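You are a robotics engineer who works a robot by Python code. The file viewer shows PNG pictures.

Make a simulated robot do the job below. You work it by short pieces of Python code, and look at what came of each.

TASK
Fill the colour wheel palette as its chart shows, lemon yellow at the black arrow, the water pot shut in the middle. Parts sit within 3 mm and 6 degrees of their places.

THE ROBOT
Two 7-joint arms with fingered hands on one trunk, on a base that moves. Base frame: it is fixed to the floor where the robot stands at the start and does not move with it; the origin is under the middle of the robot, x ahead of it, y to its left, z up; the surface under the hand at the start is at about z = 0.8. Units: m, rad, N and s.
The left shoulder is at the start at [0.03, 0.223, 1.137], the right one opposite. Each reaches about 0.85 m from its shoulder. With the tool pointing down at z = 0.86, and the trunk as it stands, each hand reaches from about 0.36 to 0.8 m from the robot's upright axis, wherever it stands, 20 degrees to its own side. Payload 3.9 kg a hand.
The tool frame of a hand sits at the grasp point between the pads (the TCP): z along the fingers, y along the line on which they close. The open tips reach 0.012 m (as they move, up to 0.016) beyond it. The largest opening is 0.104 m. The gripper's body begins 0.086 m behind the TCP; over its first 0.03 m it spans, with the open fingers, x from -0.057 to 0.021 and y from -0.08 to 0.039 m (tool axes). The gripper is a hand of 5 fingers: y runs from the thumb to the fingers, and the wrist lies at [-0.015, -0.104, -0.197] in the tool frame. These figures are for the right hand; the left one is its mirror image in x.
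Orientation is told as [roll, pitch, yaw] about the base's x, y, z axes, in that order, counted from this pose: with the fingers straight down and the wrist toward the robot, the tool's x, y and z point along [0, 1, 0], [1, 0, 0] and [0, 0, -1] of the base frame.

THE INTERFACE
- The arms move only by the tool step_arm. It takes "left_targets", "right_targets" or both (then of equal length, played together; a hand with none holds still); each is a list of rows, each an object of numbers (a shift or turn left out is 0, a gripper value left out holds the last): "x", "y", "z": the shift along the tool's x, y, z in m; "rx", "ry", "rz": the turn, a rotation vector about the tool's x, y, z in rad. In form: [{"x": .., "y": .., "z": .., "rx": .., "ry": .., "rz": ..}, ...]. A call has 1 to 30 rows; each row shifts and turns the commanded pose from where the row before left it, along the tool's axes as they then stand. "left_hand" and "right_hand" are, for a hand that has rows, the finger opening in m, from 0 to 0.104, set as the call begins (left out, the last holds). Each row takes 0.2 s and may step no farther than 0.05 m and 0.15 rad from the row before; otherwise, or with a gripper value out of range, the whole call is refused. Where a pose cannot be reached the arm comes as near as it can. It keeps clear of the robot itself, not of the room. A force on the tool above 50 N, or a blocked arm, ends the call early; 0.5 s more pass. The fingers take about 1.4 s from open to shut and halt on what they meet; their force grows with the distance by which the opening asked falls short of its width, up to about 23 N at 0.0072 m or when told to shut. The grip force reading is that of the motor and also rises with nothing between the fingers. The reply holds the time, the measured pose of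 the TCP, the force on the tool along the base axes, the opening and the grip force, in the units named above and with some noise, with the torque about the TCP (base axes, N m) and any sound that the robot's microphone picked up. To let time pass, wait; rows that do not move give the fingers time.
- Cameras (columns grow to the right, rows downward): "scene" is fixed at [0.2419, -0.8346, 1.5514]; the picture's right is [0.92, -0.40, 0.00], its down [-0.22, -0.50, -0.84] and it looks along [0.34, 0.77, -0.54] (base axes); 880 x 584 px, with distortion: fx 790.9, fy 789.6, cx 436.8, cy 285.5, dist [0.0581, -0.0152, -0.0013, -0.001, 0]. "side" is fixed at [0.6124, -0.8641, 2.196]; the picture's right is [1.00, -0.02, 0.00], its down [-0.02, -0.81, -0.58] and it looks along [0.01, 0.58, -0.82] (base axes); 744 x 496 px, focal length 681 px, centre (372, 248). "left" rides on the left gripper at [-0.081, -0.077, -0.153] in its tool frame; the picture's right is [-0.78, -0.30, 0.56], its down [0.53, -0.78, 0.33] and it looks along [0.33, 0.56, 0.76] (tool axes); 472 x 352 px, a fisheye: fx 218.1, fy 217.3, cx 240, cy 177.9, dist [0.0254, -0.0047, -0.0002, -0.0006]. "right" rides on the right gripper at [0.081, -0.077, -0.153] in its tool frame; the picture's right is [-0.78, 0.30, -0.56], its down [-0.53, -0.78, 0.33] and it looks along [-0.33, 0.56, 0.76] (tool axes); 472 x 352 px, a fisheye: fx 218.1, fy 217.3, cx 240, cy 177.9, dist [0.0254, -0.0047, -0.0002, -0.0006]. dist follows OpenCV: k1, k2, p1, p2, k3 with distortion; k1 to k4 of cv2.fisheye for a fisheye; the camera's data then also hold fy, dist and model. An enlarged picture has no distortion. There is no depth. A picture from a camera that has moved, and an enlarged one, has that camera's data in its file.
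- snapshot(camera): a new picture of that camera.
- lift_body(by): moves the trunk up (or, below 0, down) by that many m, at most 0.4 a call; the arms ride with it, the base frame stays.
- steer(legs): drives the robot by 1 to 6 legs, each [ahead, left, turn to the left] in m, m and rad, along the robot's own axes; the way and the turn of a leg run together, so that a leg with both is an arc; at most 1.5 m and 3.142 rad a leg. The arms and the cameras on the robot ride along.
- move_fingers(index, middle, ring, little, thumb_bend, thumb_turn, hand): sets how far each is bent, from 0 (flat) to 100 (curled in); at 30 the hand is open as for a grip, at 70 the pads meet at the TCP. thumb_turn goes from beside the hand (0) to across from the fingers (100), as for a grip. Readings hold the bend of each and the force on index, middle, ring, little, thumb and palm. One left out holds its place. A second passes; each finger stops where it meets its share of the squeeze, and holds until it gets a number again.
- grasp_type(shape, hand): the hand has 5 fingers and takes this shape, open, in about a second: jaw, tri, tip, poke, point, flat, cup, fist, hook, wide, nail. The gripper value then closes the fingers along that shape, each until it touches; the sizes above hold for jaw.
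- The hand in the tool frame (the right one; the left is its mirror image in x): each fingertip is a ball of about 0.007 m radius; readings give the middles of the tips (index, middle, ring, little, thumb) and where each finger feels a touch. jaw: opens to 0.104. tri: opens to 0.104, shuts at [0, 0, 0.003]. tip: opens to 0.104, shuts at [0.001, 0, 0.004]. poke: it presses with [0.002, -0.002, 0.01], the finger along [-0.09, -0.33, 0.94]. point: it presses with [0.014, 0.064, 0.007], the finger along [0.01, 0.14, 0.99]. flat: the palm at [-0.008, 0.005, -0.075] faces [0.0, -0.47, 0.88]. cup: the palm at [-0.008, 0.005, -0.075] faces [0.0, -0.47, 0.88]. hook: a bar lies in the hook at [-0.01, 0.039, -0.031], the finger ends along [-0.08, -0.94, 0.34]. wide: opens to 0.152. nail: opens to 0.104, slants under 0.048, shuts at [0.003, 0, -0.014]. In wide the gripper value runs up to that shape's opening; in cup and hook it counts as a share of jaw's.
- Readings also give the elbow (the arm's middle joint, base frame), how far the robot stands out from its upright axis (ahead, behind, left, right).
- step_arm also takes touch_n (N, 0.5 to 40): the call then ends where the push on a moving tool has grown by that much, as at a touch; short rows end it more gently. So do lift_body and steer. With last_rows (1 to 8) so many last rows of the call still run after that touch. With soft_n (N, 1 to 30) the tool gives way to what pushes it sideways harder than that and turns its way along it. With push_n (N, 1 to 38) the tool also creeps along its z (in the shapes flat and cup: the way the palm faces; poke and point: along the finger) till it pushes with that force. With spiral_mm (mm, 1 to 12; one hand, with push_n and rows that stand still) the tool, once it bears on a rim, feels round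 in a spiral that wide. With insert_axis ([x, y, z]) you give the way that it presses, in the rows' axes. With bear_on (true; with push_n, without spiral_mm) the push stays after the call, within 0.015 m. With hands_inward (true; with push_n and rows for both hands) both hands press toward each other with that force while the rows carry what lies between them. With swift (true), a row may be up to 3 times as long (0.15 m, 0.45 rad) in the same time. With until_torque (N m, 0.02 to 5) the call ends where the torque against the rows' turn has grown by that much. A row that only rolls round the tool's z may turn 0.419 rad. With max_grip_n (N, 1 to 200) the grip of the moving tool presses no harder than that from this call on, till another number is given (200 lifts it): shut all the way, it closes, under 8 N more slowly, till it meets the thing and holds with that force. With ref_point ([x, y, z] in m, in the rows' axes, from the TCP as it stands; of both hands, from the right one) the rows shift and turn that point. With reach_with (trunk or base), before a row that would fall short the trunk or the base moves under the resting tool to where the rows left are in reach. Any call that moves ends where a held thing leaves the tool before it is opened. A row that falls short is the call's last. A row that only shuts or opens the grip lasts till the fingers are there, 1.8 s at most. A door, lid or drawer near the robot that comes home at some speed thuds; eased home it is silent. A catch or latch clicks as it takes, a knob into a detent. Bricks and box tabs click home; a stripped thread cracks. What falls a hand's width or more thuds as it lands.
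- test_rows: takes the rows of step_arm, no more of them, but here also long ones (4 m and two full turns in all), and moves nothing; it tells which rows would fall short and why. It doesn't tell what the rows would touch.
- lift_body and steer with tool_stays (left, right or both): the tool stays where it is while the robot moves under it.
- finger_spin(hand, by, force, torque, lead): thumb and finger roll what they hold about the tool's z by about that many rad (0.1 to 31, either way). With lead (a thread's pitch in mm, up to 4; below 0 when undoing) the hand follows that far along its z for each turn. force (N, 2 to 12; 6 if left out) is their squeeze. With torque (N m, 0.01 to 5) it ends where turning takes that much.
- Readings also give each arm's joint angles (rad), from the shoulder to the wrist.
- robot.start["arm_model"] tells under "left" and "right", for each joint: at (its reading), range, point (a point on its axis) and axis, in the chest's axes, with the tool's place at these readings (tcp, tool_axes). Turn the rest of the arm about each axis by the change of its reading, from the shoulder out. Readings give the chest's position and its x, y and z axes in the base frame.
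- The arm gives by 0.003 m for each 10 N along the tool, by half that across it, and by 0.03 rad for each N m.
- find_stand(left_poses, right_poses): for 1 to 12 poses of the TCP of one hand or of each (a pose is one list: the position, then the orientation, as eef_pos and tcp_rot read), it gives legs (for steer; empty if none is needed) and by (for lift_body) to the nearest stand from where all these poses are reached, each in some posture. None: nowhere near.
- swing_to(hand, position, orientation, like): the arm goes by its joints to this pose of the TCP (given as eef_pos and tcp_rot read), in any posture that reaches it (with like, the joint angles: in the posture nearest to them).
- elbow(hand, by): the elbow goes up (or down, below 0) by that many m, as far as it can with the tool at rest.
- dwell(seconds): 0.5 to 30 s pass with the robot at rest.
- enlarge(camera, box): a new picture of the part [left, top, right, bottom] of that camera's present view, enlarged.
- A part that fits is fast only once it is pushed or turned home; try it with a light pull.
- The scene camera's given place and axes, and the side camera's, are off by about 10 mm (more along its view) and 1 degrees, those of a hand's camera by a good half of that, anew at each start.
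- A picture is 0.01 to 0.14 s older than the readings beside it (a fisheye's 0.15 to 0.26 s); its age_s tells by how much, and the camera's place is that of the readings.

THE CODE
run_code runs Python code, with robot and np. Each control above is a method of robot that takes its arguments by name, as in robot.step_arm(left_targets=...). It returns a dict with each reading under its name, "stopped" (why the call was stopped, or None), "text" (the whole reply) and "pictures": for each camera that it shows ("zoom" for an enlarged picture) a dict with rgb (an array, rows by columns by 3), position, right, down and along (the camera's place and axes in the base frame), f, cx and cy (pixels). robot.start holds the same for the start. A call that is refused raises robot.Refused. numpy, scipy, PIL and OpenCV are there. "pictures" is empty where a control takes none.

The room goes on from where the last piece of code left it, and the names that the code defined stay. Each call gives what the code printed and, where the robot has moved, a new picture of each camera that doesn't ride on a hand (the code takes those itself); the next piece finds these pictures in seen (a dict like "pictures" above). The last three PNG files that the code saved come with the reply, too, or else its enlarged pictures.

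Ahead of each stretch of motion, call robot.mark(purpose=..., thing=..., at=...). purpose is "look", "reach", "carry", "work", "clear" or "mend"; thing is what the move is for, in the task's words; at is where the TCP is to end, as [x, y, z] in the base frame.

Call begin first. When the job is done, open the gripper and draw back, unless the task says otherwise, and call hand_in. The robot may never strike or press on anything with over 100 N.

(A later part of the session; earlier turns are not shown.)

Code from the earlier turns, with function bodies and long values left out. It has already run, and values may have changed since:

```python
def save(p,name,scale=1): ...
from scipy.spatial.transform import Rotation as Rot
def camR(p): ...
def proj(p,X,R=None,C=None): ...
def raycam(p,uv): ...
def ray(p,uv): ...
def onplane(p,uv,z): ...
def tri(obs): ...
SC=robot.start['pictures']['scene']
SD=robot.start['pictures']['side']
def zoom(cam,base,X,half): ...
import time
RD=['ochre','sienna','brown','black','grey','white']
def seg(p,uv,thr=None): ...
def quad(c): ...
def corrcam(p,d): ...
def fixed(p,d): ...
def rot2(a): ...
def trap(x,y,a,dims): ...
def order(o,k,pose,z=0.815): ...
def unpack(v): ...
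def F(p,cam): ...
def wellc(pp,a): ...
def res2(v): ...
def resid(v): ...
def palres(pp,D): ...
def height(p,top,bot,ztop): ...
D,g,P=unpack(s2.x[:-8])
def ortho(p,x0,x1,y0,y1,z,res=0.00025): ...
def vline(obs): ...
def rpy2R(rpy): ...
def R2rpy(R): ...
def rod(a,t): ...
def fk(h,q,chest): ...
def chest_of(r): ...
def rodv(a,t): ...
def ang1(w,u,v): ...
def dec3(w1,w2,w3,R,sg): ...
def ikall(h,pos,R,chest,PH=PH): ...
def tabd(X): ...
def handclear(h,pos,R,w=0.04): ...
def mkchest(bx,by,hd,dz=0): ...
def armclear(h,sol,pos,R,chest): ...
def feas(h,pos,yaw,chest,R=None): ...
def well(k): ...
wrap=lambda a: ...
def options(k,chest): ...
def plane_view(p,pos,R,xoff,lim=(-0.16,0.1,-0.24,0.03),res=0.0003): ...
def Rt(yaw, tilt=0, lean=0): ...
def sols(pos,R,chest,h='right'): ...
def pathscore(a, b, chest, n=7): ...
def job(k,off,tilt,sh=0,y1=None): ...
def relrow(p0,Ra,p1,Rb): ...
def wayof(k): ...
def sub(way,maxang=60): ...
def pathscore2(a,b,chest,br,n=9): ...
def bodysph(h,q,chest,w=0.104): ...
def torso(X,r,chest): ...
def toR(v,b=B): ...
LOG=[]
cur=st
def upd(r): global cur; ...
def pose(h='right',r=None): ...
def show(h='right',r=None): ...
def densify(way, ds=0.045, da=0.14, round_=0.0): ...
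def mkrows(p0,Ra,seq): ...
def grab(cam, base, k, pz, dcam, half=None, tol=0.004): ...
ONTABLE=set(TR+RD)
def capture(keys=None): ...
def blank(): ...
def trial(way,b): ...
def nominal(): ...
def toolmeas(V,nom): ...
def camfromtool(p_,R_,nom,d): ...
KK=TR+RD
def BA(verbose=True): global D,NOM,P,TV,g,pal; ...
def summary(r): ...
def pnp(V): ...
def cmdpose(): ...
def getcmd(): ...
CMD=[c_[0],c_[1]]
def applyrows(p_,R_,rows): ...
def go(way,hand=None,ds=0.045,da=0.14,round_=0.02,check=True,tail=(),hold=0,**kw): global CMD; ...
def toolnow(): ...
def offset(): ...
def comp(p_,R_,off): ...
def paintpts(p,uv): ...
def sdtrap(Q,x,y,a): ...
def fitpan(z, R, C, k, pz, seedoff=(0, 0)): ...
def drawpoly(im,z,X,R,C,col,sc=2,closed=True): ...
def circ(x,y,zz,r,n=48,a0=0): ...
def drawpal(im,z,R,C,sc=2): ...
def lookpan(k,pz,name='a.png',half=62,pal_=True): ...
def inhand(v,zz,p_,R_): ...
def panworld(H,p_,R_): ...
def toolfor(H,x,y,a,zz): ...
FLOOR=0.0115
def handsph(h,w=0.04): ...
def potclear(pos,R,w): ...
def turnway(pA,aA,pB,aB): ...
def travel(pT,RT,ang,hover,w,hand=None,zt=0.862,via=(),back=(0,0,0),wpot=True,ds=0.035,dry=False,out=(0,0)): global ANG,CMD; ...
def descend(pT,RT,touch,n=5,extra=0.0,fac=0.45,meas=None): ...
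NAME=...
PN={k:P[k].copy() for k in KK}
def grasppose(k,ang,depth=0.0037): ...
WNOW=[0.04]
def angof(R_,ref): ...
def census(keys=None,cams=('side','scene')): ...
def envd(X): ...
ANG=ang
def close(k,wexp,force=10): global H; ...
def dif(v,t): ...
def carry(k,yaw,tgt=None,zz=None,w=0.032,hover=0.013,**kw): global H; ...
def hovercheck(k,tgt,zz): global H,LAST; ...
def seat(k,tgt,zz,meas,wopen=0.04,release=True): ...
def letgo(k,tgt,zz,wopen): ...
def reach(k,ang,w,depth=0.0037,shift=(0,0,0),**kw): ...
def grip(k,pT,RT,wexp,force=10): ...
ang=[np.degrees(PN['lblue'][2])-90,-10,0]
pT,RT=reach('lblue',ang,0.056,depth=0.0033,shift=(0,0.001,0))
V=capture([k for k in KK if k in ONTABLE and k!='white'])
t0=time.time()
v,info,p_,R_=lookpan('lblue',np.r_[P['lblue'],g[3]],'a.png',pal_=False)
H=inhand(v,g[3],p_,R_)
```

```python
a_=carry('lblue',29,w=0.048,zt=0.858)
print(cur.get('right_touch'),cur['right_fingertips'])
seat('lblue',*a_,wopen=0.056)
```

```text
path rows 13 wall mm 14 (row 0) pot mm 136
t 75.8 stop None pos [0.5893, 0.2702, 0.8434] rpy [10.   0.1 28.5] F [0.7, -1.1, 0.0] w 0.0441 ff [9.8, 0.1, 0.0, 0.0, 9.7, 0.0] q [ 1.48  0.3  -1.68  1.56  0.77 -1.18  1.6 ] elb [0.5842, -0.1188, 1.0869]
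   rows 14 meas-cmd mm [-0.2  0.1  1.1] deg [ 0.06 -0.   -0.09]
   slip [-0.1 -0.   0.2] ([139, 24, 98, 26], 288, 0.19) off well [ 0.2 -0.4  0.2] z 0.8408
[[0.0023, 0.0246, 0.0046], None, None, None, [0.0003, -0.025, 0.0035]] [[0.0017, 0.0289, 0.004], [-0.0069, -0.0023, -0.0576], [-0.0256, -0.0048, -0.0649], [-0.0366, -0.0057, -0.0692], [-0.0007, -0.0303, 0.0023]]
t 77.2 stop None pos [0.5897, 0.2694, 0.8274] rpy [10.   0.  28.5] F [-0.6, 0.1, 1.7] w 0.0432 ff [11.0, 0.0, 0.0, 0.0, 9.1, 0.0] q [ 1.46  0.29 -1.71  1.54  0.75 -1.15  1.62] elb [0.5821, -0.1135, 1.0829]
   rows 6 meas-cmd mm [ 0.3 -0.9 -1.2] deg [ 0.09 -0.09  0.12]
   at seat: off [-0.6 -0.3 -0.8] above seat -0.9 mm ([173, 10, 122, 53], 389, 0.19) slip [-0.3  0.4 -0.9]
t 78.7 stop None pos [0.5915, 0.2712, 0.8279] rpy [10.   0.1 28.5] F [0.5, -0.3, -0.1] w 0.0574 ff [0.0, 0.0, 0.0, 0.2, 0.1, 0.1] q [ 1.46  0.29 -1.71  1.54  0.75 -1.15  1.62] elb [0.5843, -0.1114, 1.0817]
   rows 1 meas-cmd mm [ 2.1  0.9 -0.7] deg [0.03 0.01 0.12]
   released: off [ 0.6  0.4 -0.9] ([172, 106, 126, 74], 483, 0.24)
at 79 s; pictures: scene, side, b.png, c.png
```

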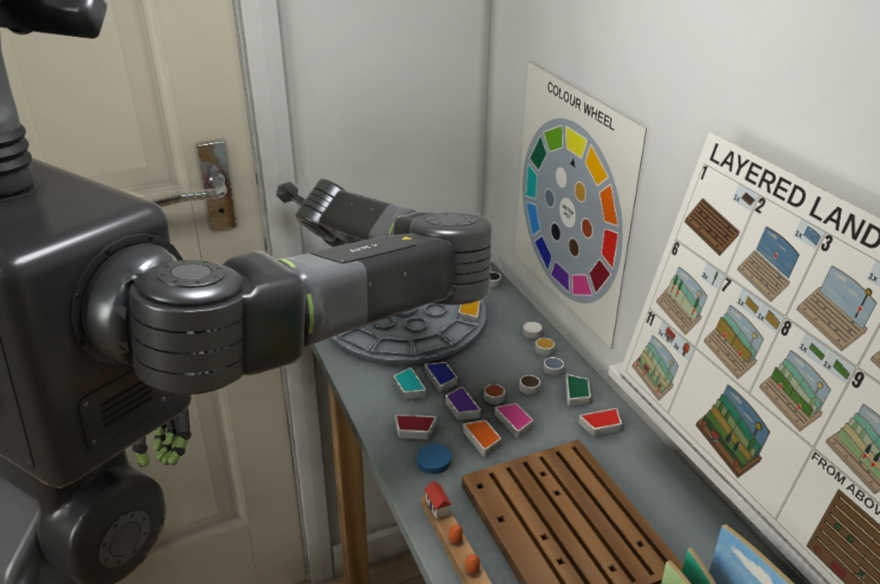

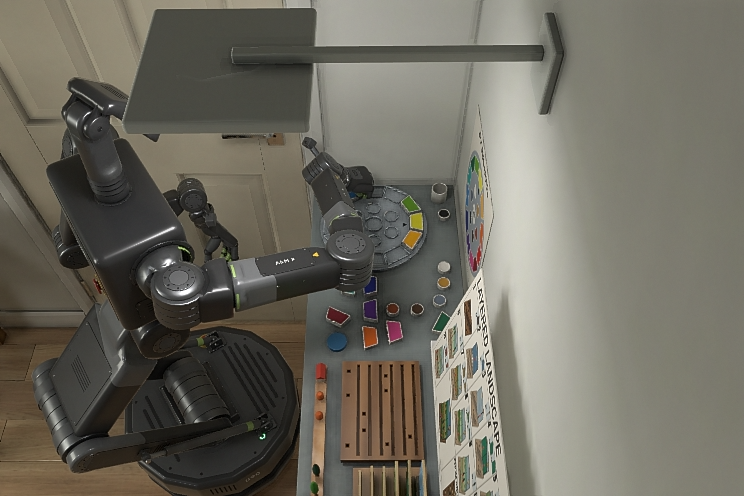

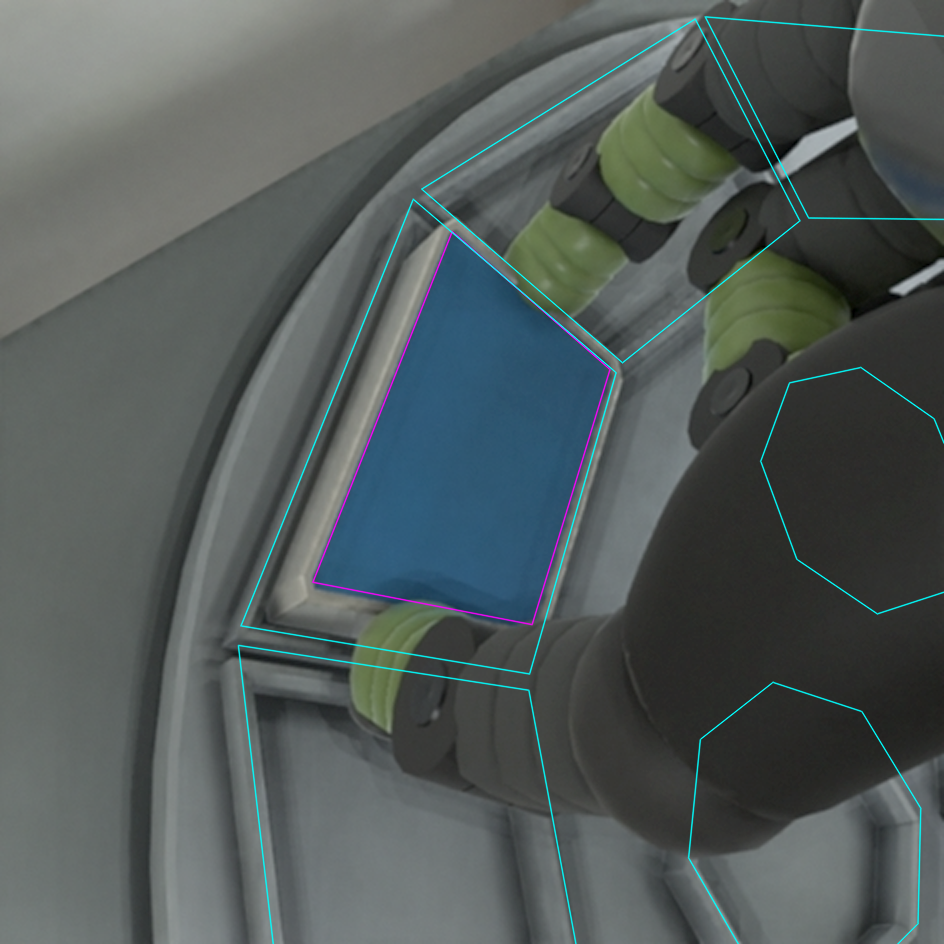

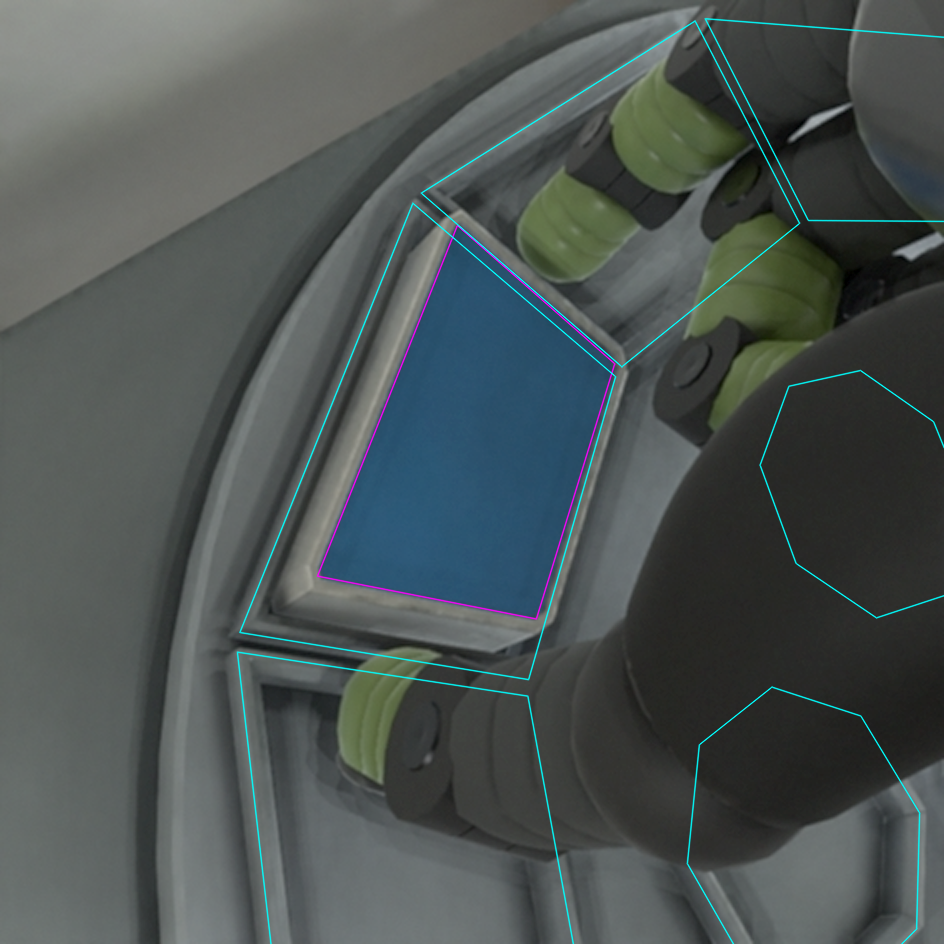

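```python
def travel(pT,RT,ang,hover,w,hand=None,zt=0.86,via=(),back=(0,0,0),wpot=True,ds=0.035,dry=False,out=(0,0),inn=(0,0),minc=0.002):
    global ANG,CMD
    p0,Ra=CMD; up=np.r_[p0[:2]+out,max(zt,p0[2]+0.01)]; end=pT+np.array(back,float); top=np.r_[end[:2]+inn,max(zt,end[2]+hover+0.012)]
    pts_=[(up,ANG)]+[(np.array(v[:3],float),v[3:]) for v in via]+[(top,ang)]; way=[(up,Ra)]
    for (pa,aa),(pb,ab) in zip(pts_[:-1],pts_[1:]): way+=turnway(pa,aa,pb,ab)
    way[-1]=(top,RT); way.append((end+[0,0,hover+0.007],RT)); tail=[(end+[0,0,hover+0.002],RT),(end+[0,0,hover],RT)]
    seq=densify([(p0,Ra)]+way,ds,0.145,0.022)+tail
    fine=densify([(p0,Ra)]+seq,0.008,0.04)
    cl=[handclear('right',p_,R_,w) for p_,R_ in fine]; pc=[potclear(p_,R_,w) for p_,R_ in fine]
    print('   path rows',len(seq),'wall mm %.0f at %s pot mm %.0f'%(1000*min(cl),fine[np.argmin(cl)][0].round(3),1000*min(pc)))
    rows=mkrows(p0,Ra,seq)
    tr=rows if len(rows)<=30 else mkrows(p0,Ra,seq[1::2]+seq[-1:]); t=robot.test_rows(right_targets=tr)['text']
    if dry: print(t.split('\n')[0]); return seq
    assert t.startswith('every row'),t
    assert min(cl)>minc and (not wpot or min(pc)>0.004)
    if len(seq)>29:
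        k=len(seq)-8; k=min(k,30); r=go([],tail=seq[:k],hand=hand,check=False); assert not r['stopped']; r=go([],tail=seq[k:],hold=1,check=False)
    else: r=go([],tail=seq,hand=hand,hold=1,check=False)
    ANG=list(ang); assert not r['stopped']; return r
def descend(pT,RT,touch,n=5,extra=0.0,fac=0.45,meas=None):
    p_,R_=meas or toolnow()[0]; d=p_-CMD[0]; o=(d*[fac,fac,0.6],Rot.from_rotvec(Rot.from_matrix(R_@CMD[1].T).as_rotvec()*0.6).as_matrix())
    pc,Rc=comp(pT,RT,o); z0=CMD[0][2]; zs=z0+(pc[2]-extra-z0)*np.sin(np.arange(1,n+1)/n*np.pi/2*0.9)/np.sin(np.pi/2*0.9)
    zs[0]=z0+(zs[0]-z0)*0.6
    return go([],tail=[(np.r_[pc[:2],zz],Rc) for zz in zs],hold=1,touch_n=touch,check=False)
def grip(k,pT,RT,wexp,force=10):
    r=descend(pT,RT,5,extra=0.0005); assert not r['stopped'],'touch'
    p_,R_=toolnow()[0]; print('   grasp err (tool mm)',(RT.T@(p_-pT)*1000).round(1))
    if p_[2]-pT[2]>0.0013:
        r=go([],tail=[(CMD[0]-[0,0,p_[2]-pT[2]],CMD[1])],touch_n=5,check=False)
    close(k,wexp,force)
zs_,_=zoom('scene',SC,[0.77,-0.22,0.92],73); save(zs_,'a.png',1.2)
for tl in(15,20,25):
    ang=[np.degrees(PN['red'][2])-90,tl,0]; pT,RT=grasppose('red',ang); print(tl,handclear('right',pT,RT,0.056)); travel(pT,RT,ang,0.021,0.056,inn=(-0.01,0.02),dry=True)
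    S=ikall('right',pT,RT,chest_of(cur)); S=S[(S[:,5]<0)&(S[:,1]<1.7)]; c=armclear('right',S,pT,RT,chest_of(cur)); print(np.c_[np.degrees(S[:,7]),c,S[:,8]][::2].round(2).T)
```

```text
15 0.009843043549934935
   path rows 18 wall mm 1 at [ 0.786 -0.184  0.844] pot mm 138
every row is in reach
[[-145.   -135.   -125.   -115.    -50.    -40.    -30.    -20.    -10.      0.     10.     20.     30.     40.     50.     60.     70.     80.     90.
   100.    110.    120.  ]
 [   0.1     0.09    0.09    0.09    0.04    0.03    0.01    0.     -0.01   -0.02   -0.03   -0.03   -0.03   -0.01   -0.01   -0.03   -0.01    0.03    0.07
     0.07    0.07    0.07]
 [   0.03    0.16    0.1     0.02    0.06    0.14    0.23    0.34    0.45    0.39    0.34    0.31    0.29    0.3     0.32    0.36    0.41    0.47    0.55
     0.64    0.42    0.13]]
20 0.009441092435257046
   path rows 18 wall mm 9 at [ 0.786 -0.184  0.844] pot mm 138
every row is in reach
[[-145.   -135.   -125.    -55.    -45.    -35.    -25.    -15.     -5.      5.     15.     25.     35.     45.     55.     65.     75.     85.     95.
   105.    115.    125.  ]
 [   0.1     0.09    0.09    0.05    0.04    0.02    0.01   -0.     -0.01   -0.02   -0.03   -0.04   -0.02    0.     -0.01   -0.01    0.01    0.05    0.07
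     0.07    0.08    0.08]
 [   0.02    0.15    0.07    0.01    0.08    0.17    0.27    0.38    0.42    0.35    0.3     0.27    0.25    0.26    0.28    0.31    0.37    0.44    0.52
     0.61    0.3     0.06]]
25 0.00905894144821707
   path rows 18 wall mm 9 at [ 0.786 -0.184  0.837] pot mm 138
every row is in reach
[[-145.   -135.   -125.    -50.    -40.    -30.    -20.    -10.      0.     10.     20.     30.     40.     50.     60.     70.     80.     90.    100.
   110.    120.  ]
 [   0.09    0.09    0.09    0.04    0.04    0.02    0.01   -0.01   -0.01   -0.03   -0.04   -0.03   -0.01    0.01   -0.      0.      0.03    0.06    0.07
     0.08    0.09]
 [   0.      0.05    0.05    0.03    0.11    0.21    0.31    0.42    0.38    0.32    0.26    0.23    0.21    0.22    0.24    0.28    0.33    0.4     0.49
     0.48    0.21]]
at 79 s; pictures: scene, side, a.png
```

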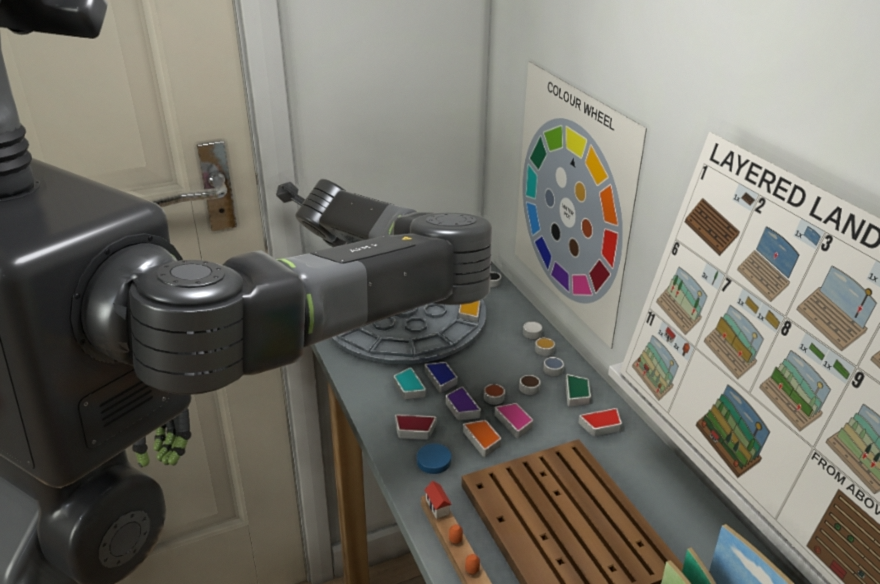

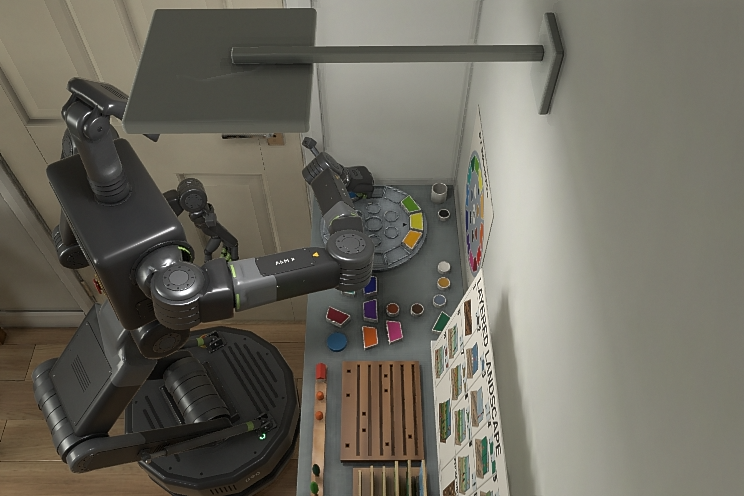

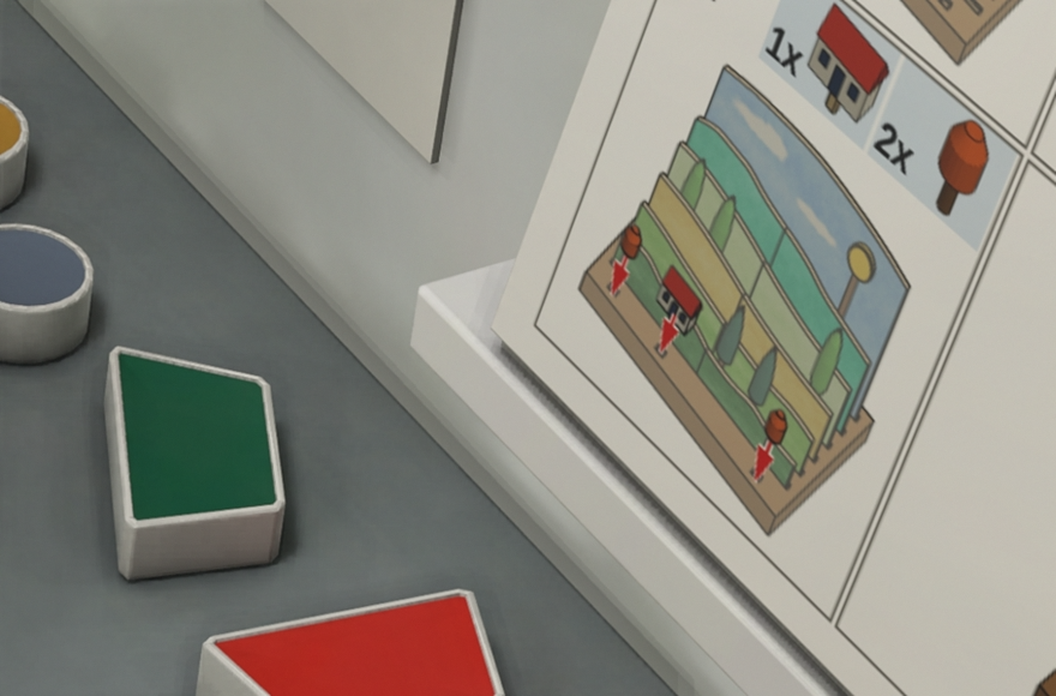

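```python
def swivel(r):
    ch=chest_of(r); p_,R_,Ps,_=fk('right',r['right_joint angles'],ch); a=Ps[5]-Ps[1]; a/=np.linalg.norm(a); dn=-ch[1][:,2]; dn=dn-a*(dn@a); dn/=np.linalg.norm(dn); ou=-np.cross(a,dn); e=Ps[3]-Ps[1]; return np.degrees(np.arctan2(e@ou,e@dn))
print([round(swivel(r)) for r in LOG[5:]])
fS,fD=F(SC,'scene'),F(SD,'side')
print(tri([(fS,(723,525)),(fD,(424,460))]),tri([(fS,(686,548)),(fD,(409,461))]),tri([(fS,(667,562)),(fD,(397,462))]))
print('house',tri([(fS,(435,483)),(fD,(321,364))]))
ang=[np.degrees(PN['red'][2])-90,21,0]; pT,RT=grasppose('red',ang)
S=ikall('right',pT,RT,chest_of(cur)); S=S[(S[:,5]<0)&(S[:,1]<1.7)&(S[:,7]>0.8)]; print(np.c_[np.degrees(S[:,7]),S[:,9:12]][::2].round(2))
blank()
```

```text
[82, 87, 87, 87, 88, 88, 83, 83, 83, 91, 91, 91, 96, 96, 96, 99, 99, 98, 97, 97, 96, 96, 96, 92, 92, 92, 93, 93, 93]
[ 0.7155 -0.4658  0.9344] [ 0.6889 -0.4542  0.8991] [ 0.6666 -0.4535  0.8896]
house [ 0.5142 -0.2231  0.8456]
[[ 50.     0.5   -0.34   0.94]
 [ 60.     0.52  -0.36   0.97]
 [ 70.     0.53  -0.37   1.  ]
 [ 80.     0.55  -0.38   1.04]
 [ 90.     0.56  -0.38   1.07]
 [100.     0.57  -0.37   1.11]
 [110.     0.58  -0.36   1.14]
 [120.     0.58  -0.34   1.18]]
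at 79 s; pictures: z.png
```

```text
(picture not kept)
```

```python
pT,RT=reach('red',ang,0.056,depth=0.0035,inn=(-0.012,0.02),back=(-0.002,0.002,0))
grip('red',pT,RT,0.0445)
print(cur['right_fingertips'])
```

```text
fixed cameras: {'red': array([0.2, 0.1])}
   path rows 17 wall mm 11 at [ 0.784 -0.182  0.837] pot mm 138
t 83.2 stop None pos [0.7821, -0.1829, 0.8383] rpy [-21.1  -0.2  -8.9] F [0.1, 1.1, 0.4] w 0.057 ff [0.1, 0.1, 0.0, 0.0, 0.0, 0.0] q [ 1.61  1.1  -1.89  1.74  0.79 -1.48  1.41] elb [0.5701, -0.3728, 1.1291]
   rows 18 meas-cmd mm [-2.2 -1.   1.2] deg [-0.11 -0.16  0.11]
   from hover: pan off its mapped place [-0.8  1.9  0. ] ([142, 60, 97, 64], 365, 0.13)
t 84.8 stop None pos [0.7869, -0.1835, 0.815] rpy [-21.    0.   -9.5] F [-0.1, 0.1, -0.8] w 0.057 ff [0.1, 0.0, 0.0, 0.0, 0.0, 0.0] q [ 1.56  1.07 -1.9   1.69  0.77 -1.44  1.44] elb [0.5733, -0.3629, 1.1187]
   rows 6 meas-cmd mm [-0.3 -0.2  0.5] deg [-0.07 -0.06 -0.4 ]
   grasp err (tool mm) [1.1 0.8 1. ]
t 86.2 stop None pos [0.787, -0.1835, 0.8151] rpy [-21.    0.   -9.5] F [-0.7, -0.4, -0.5] w 0.0436 ff [9.7, 0.0, 0.0, 0.1, 9.8, 0.1] q [ 1.56  1.07 -1.9   1.69  0.77 -1.44  1.44] elb [0.5733, -0.3629, 1.1187]
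   rows 1 meas-cmd mm [-0.2 -0.2  0.6] deg [-0.07 -0.06 -0.4 ]
   pan moved [-0.4  1.8 -0.3] ([173, 0, 108, 65], 374, 0.22) in hand [-0.1 -2.4 -0.6] touch [[0.0025, 0.0241, 0.0035], None, None, None, [0.0014, -0.0255, 0.0021]]
[[0.001, 0.0287, 0.0031], [-0.0079, -0.0027, -0.0531], [-0.0253, -0.0076, -0.0609], [-0.0366, -0.0064, -0.0659], [0.0001, -0.0312, 0.003]]
at 86 s; pictures: scene, side, a.png
```

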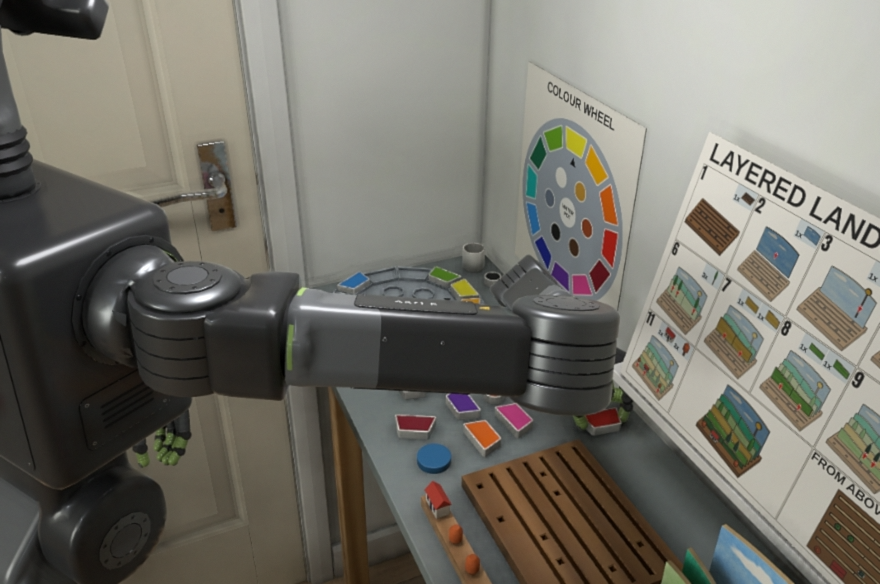

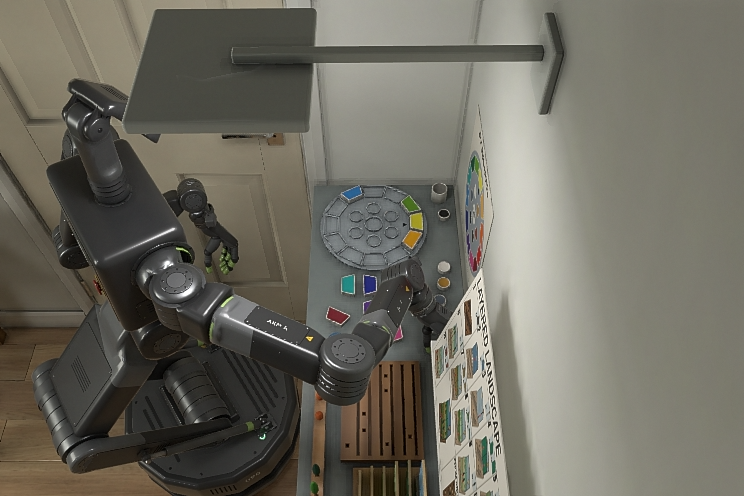

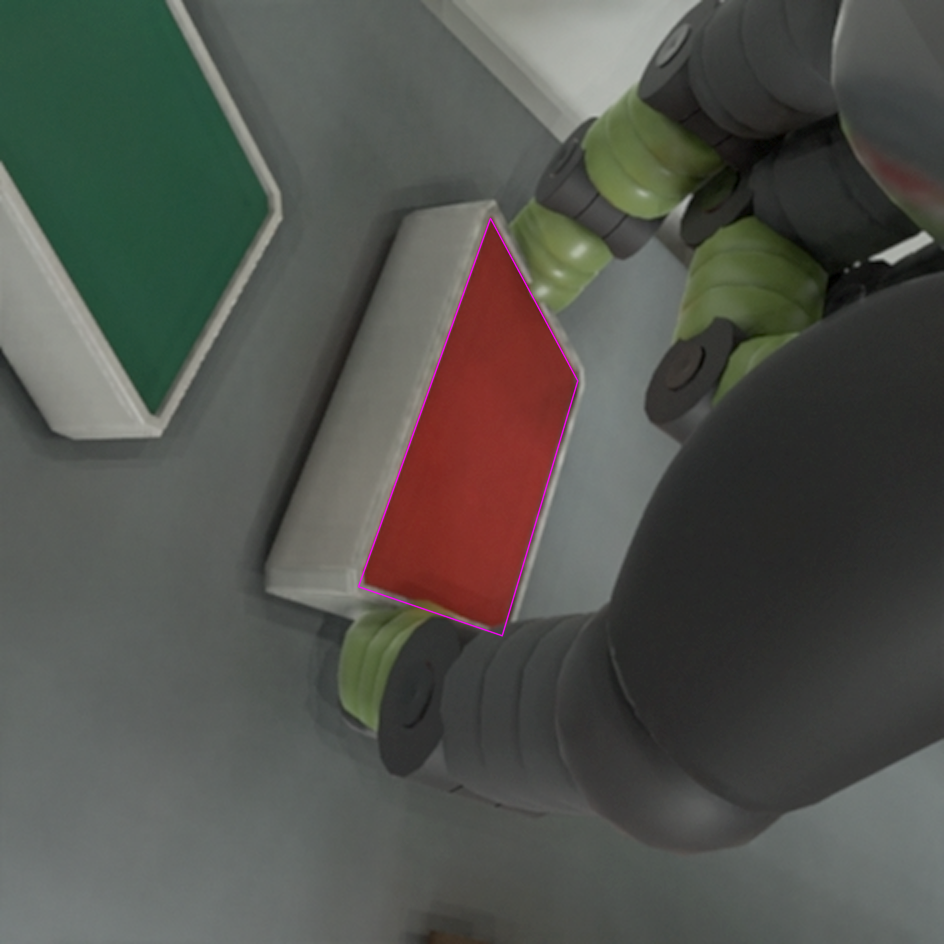

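```python
V=capture([k for k in KK if k in ONTABLE and k!='white']); print(pnp(V))
BA(); ZTOP=g[3]+0.0005
for k in ONTABLE: PN[k]=P[k].copy()
v,info,p_,R_=lookpan('red',np.r_[P['red'],g[3]],'a.png',pal_=False,half=48); H=inhand(v,g[3],p_,R_); print(dif(v,P['red']),H['t'],info)
pT,RT=toolfor(H,*well('red'),g[3]+FLOOR); ang=angof(RT,[179,21,0]); print(ang)
seq=travel(pT,RT,ang,0.013,0.048,out=(-0.015,0.02),dry=True)
for p_,R_ in seq[::3]:
    S=ikall('right',p_,R_,chest_of(cur)); S=S[(S[:,5]<0)&(S[:,1]<1.7)&(S[:,7]>1.1)&(S[:,7]<2.1)]; c=armclear('right',S,p_,R_,chest_of(cur)); print(p_.round(3),'hand %.3f arm %.3f'%(handclear('right',p_,R_,0.048),c.min()),'margin',S[:,8].max().round(2))
```

```text
view 6 ['pink', 'dgreen', 'ochre', 'sienna', 'brown', 'grey'] mount [ 0.0816 -0.0769 -0.1524] [ 0.6767 -0.6742 -2.504 ]
(array([ 0.7871, -0.1839,  0.8154]), array([-0.0001, -0.0005,  0.0005,  0.0031,  0.0005,  0.0014]), np.float64(0.6899019122528766))
rms 0.70 max 3.4 g [0.0529 0.0381 0.028  0.8151] sd z 0.0006 pal [ 0.6402  0.1774 -0.0224  0.8179  0.0895  0.1267  0.0229  0.0328] [0.0005 0.0004 0.0013 0.0007]
Dr [-0.0036  0.0027 -0.0126 -0.0021  0.0028  0.0001] [0.0005 0.0004 0.0005 0.0009 0.0008 0.0011]
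lemon [ 0.6847 -0.0094  0.0823] [0.0004 0.0004 0.002 ]
view noise [[-0.0004  0.0002 -0.0001  0.0004  0.0005 -0.0009]
 [-0.0005  0.0001 -0.0004 -0.0006 -0.0001  0.0002]
 [ 0.0003 -0.     -0.0002 -0.0001  0.0003 -0.0004]
 [-0.     -0.0003  0.0004  0.0007  0.0002  0.0009]]
[-0.3  1.5 -0.3] [-0.0001 -0.002  -0.0001] ([234, 18, 150, 89], 522, 0.21)
[np.float64(178.54264834666662), 21, 0]
   path rows 27 wall mm 13 at [ 0.785 -0.18   0.821] pot mm 217
every row is in reach
[ 0.777 -0.17   0.845] hand 0.021 arm -0.002 margin 0.53
[ 0.757 -0.138  0.86 ] hand 0.048 arm -0.012 margin 0.6
[ 0.74  -0.108  0.86 ] hand 0.068 arm -0.022 margin 0.49
[ 0.722 -0.078  0.86 ] hand 0.085 arm -0.022 margin 0.47
[ 0.704 -0.047  0.86 ] hand 0.099 arm -0.020 margin 0.53
[ 0.687 -0.017  0.86 ] hand 0.088 arm -0.014 margin 0.65
[0.669 0.013 0.86 ] hand 0.093 arm 0.006 margin 0.81
[0.651 0.043 0.86 ] hand 0.066 arm 0.051 margin 0.78
[0.636 0.07  0.846] hand 0.054 arm 0.093 margin 0.6
at 86 s; pictures: scene, side, a.png
```

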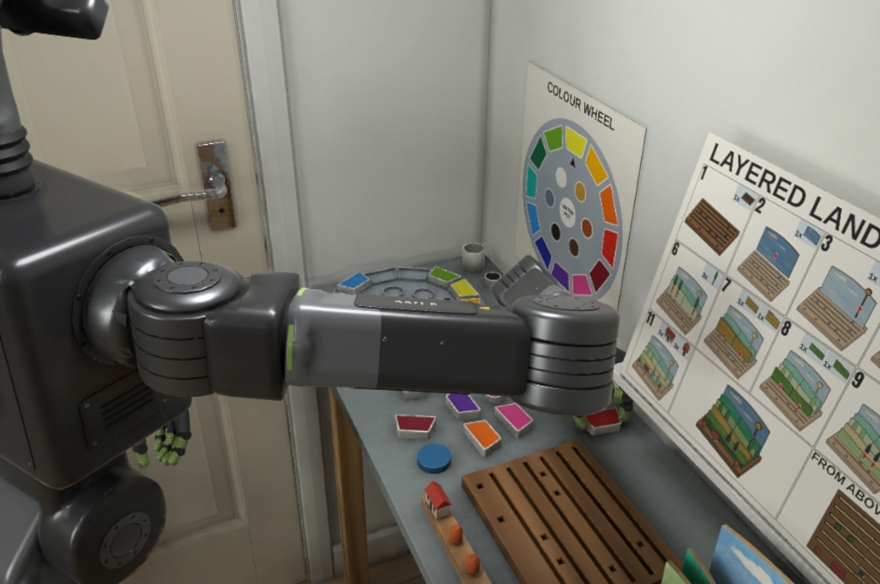

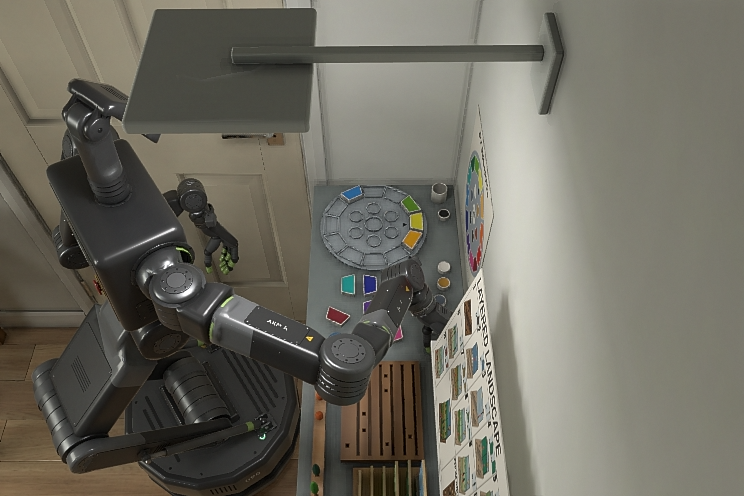

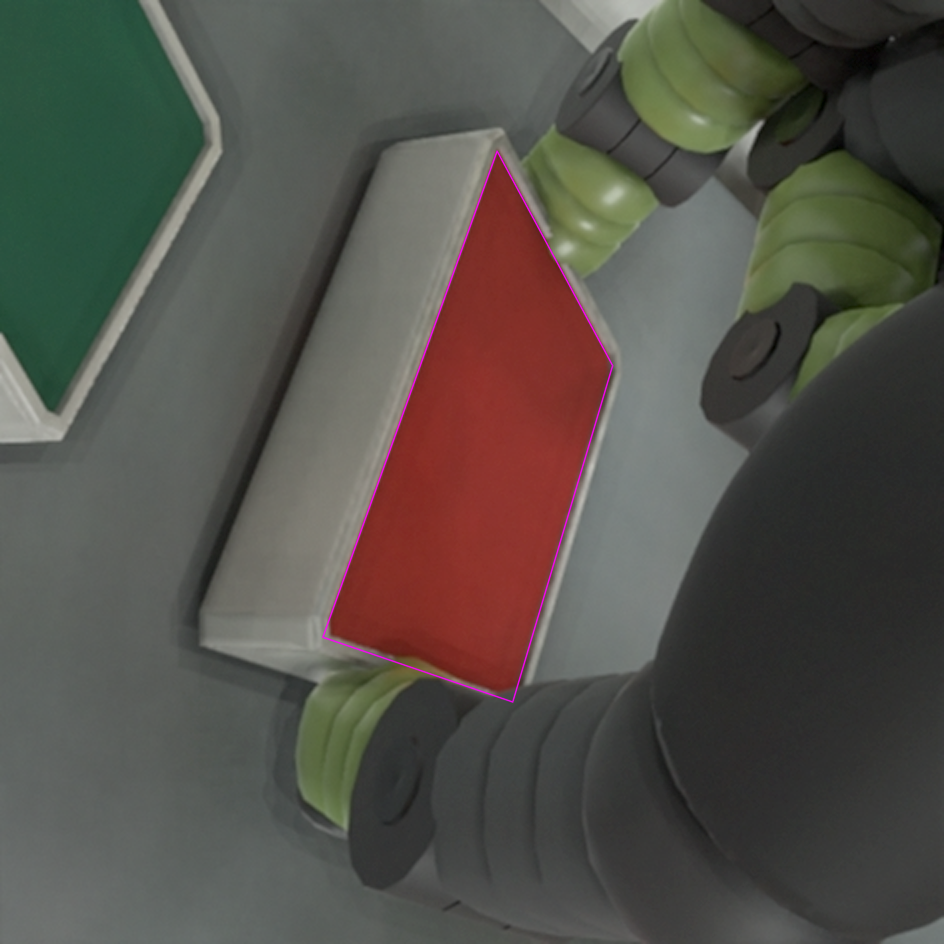

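```python
a_=carry('red',179,w=0.048,out=(-0.015,0.02))
print(cur.get('right_touch'),H['t'],swivel(cur))
```

```text
path rows 27 wall mm 13 at [ 0.785 -0.18   0.821] pot mm 217
t 92.3 stop None pos [0.6356, 0.0691, 0.8397] rpy [-21.1   0.1 178.4] F [1.0, -0.9, -0.7] w 0.0426 ff [9.6, 0.0, 0.0, 0.1, 9.5, 0.0] q [ 1.53  0.72 -1.75  1.31  2.31 -1.33 -2.26] elb [0.6026, -0.253, 1.107]
   rows 28 meas-cmd mm [-0.2 -0.5  0.3] deg [ 0.03 -0.1  -0.18]
   slip [0.2 0.1 1. ] ([142, 0, 94, 26], 268, 0.19) off well [-0.6 -0.8  0.8] z 0.8405
[[0.0013, 0.023, 0.0026], None, None, None, [0.0, -0.0261, 0.0032]] [-0.0002 -0.0022 -0.0001] 98.46579097754635
at 92 s; pictures: scene, side, b.png
```

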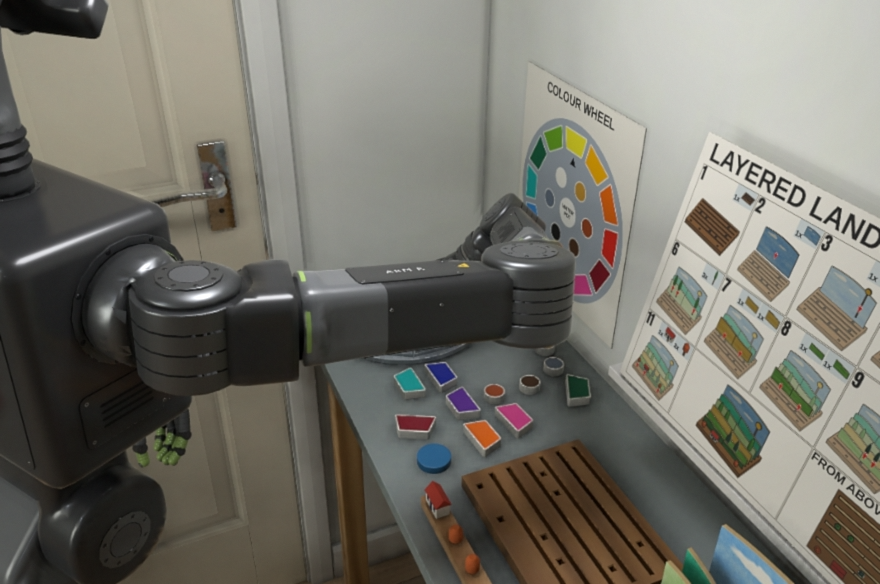

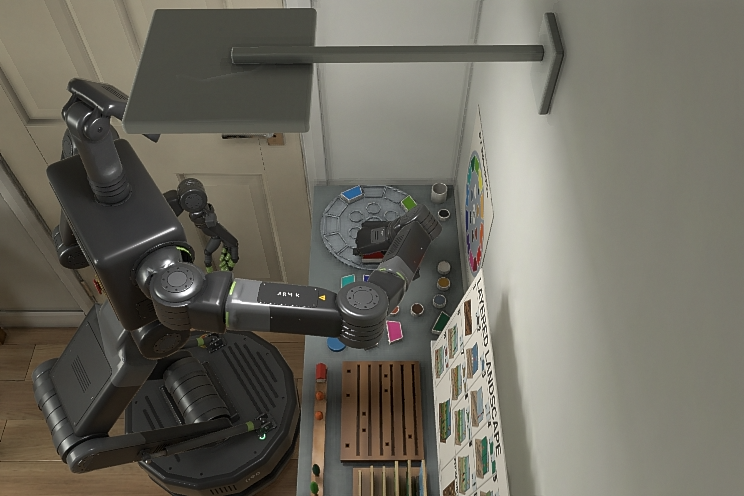

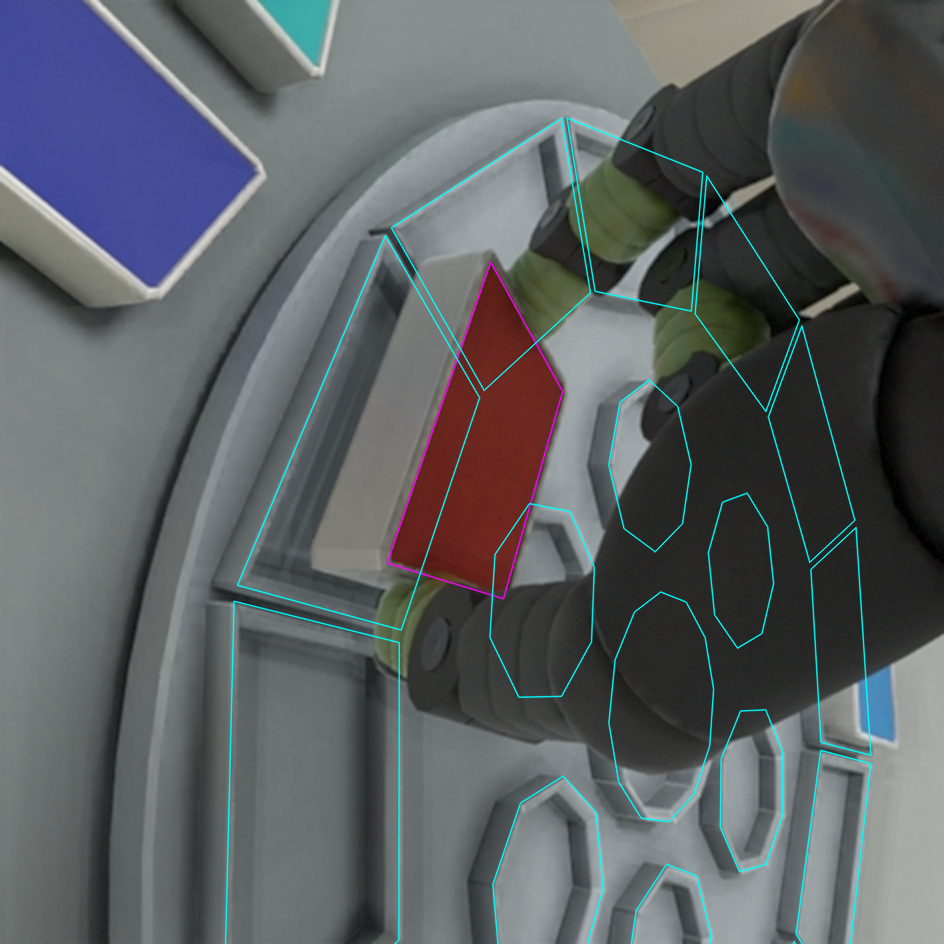

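```python
H['t']=H['t']+[0,0.0005,0]
seat('red',*a_,wopen=0.056)
ang=[180+wrap(np.degrees(PN['dblue'][2])-180),0,0]; print(ang)
pT,RT=reach('dblue',ang,0.04)
grip('dblue',pT,RT,0.0285)
```

```text
t 93.9 stop stopped in row 5 (right hand): the force on the tool changed by as much as was asked; the commanded pose now lies on the row's line, as far along as the tool got pos [0.6364, 0.0707, 0.8288] rpy [-21.1  -0.2 177.8] F [0.3, -0.9, 1.0] w 0.0426 ff [10.5, 0.0, 0.1, 0.1, 9.4, 0.1] q [ 1.53  0.71 -1.77  1.3   2.32 -1.31 -2.28] elb [0.6069, -0.2466, 1.1081]
   !! ["stopped in row 5 (right hand): the force on the tool changed by as much as was asked; the commanded pose now lies on the row's line, as far along as the tool got"]
   rows 6 meas-cmd mm [ 0.2  1.3 -0.5] deg [0.29 0.12 0.15]
   at seat: off [ 0.3  0.7 -0.1] above seat 2.9 mm ([177, 10, 95, 40], 351, 0.24) slip [ 0.5  0.  -0.3]
Traceback (most recent call last):
  File "code58", line 3, in <module>
    seat('red',*a_,wopen=0.056)
    ~~~~^^^^^^^^^^^^^^^^^^^^^^^
  File "code50", line 27, in seat
    assert np.abs(e[:2]).max()<2.0 and up<2.6 and (k in RD or abs(e[2])<3),'not seated'
           ^^^^^^^^^^^^^^^^^^^^^^^^^^^^^^^^^^^^^^^^^^^^^^^^^^^^^^^^^^^^^^^
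AssertionError: not seated
at 94 s; pictures: scene, side, b.png
```

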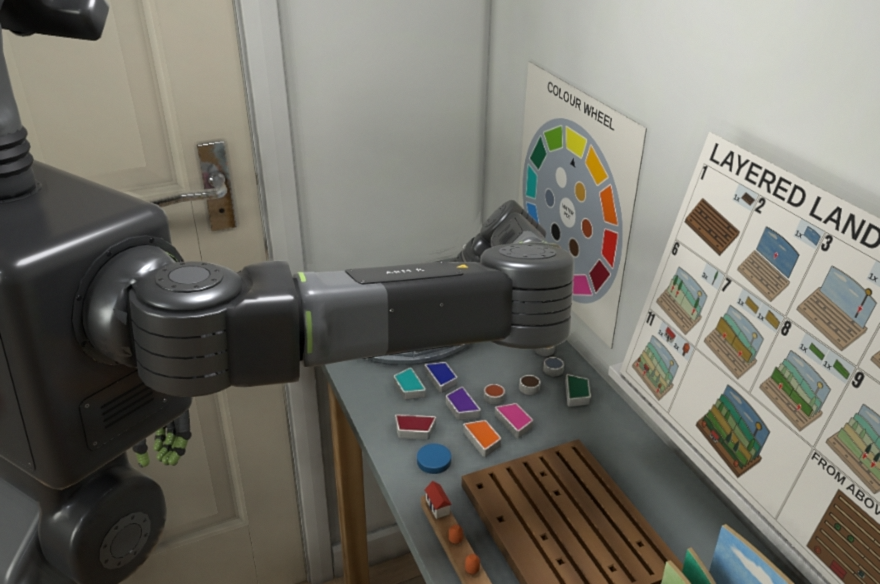

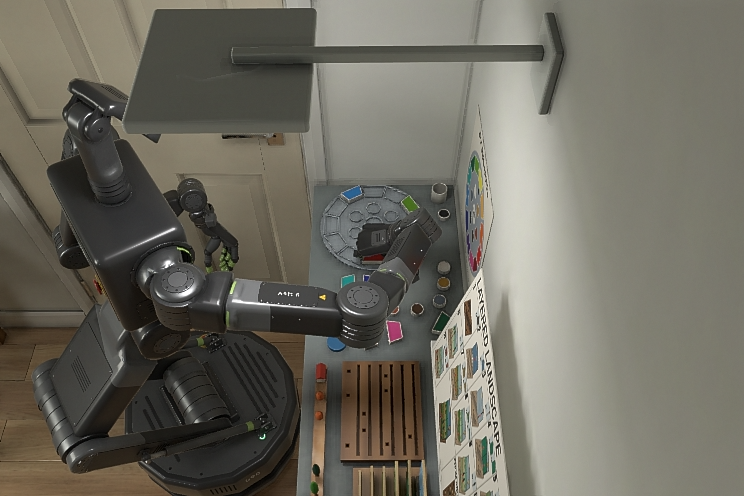

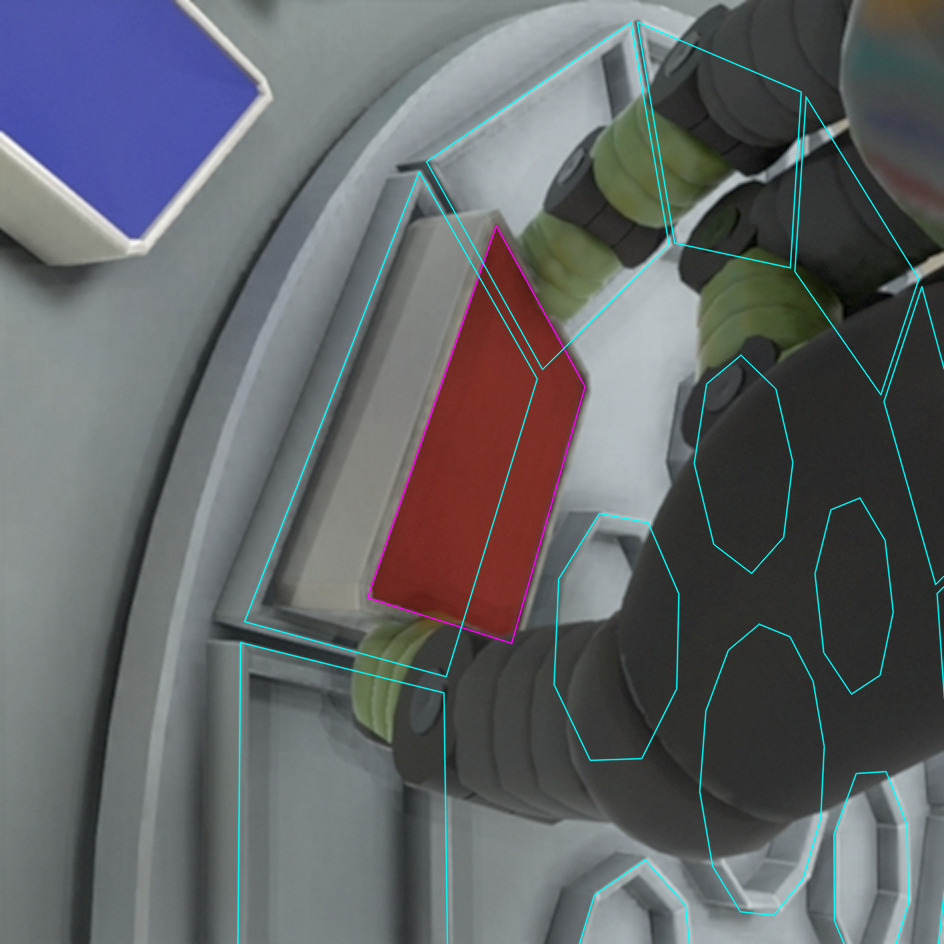

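```python
letgo('red',well('red'),g[3]+FLOOR,0.056)
zs_,_=zoom('side',SD,[*well('red')[:2],0.825],62); save(zs_,'b.png',1.3)
```

```text
t 95.8 stop None pos [0.6361, 0.0706, 0.8286] rpy [-21.1  -0.1 177.7] F [0.3, -1.0, 0.5] w 0.0558 ff [0.1, 0.1, 0.1, 0.0, 0.1, 0.0] q [ 1.53  0.71 -1.78  1.3   2.32 -1.31 -2.28] elb [0.6069, -0.2466, 1.1081]
   rows 1 meas-cmd mm [-0.1  1.2 -0.7] deg [0.28 0.01 0.03]
   released: off [ 0.1  0.3 -0.6] ([177, 69, 121, 75], 447, 0.18)
at 96 s; pictures: scene, side, c.png, b.png
```

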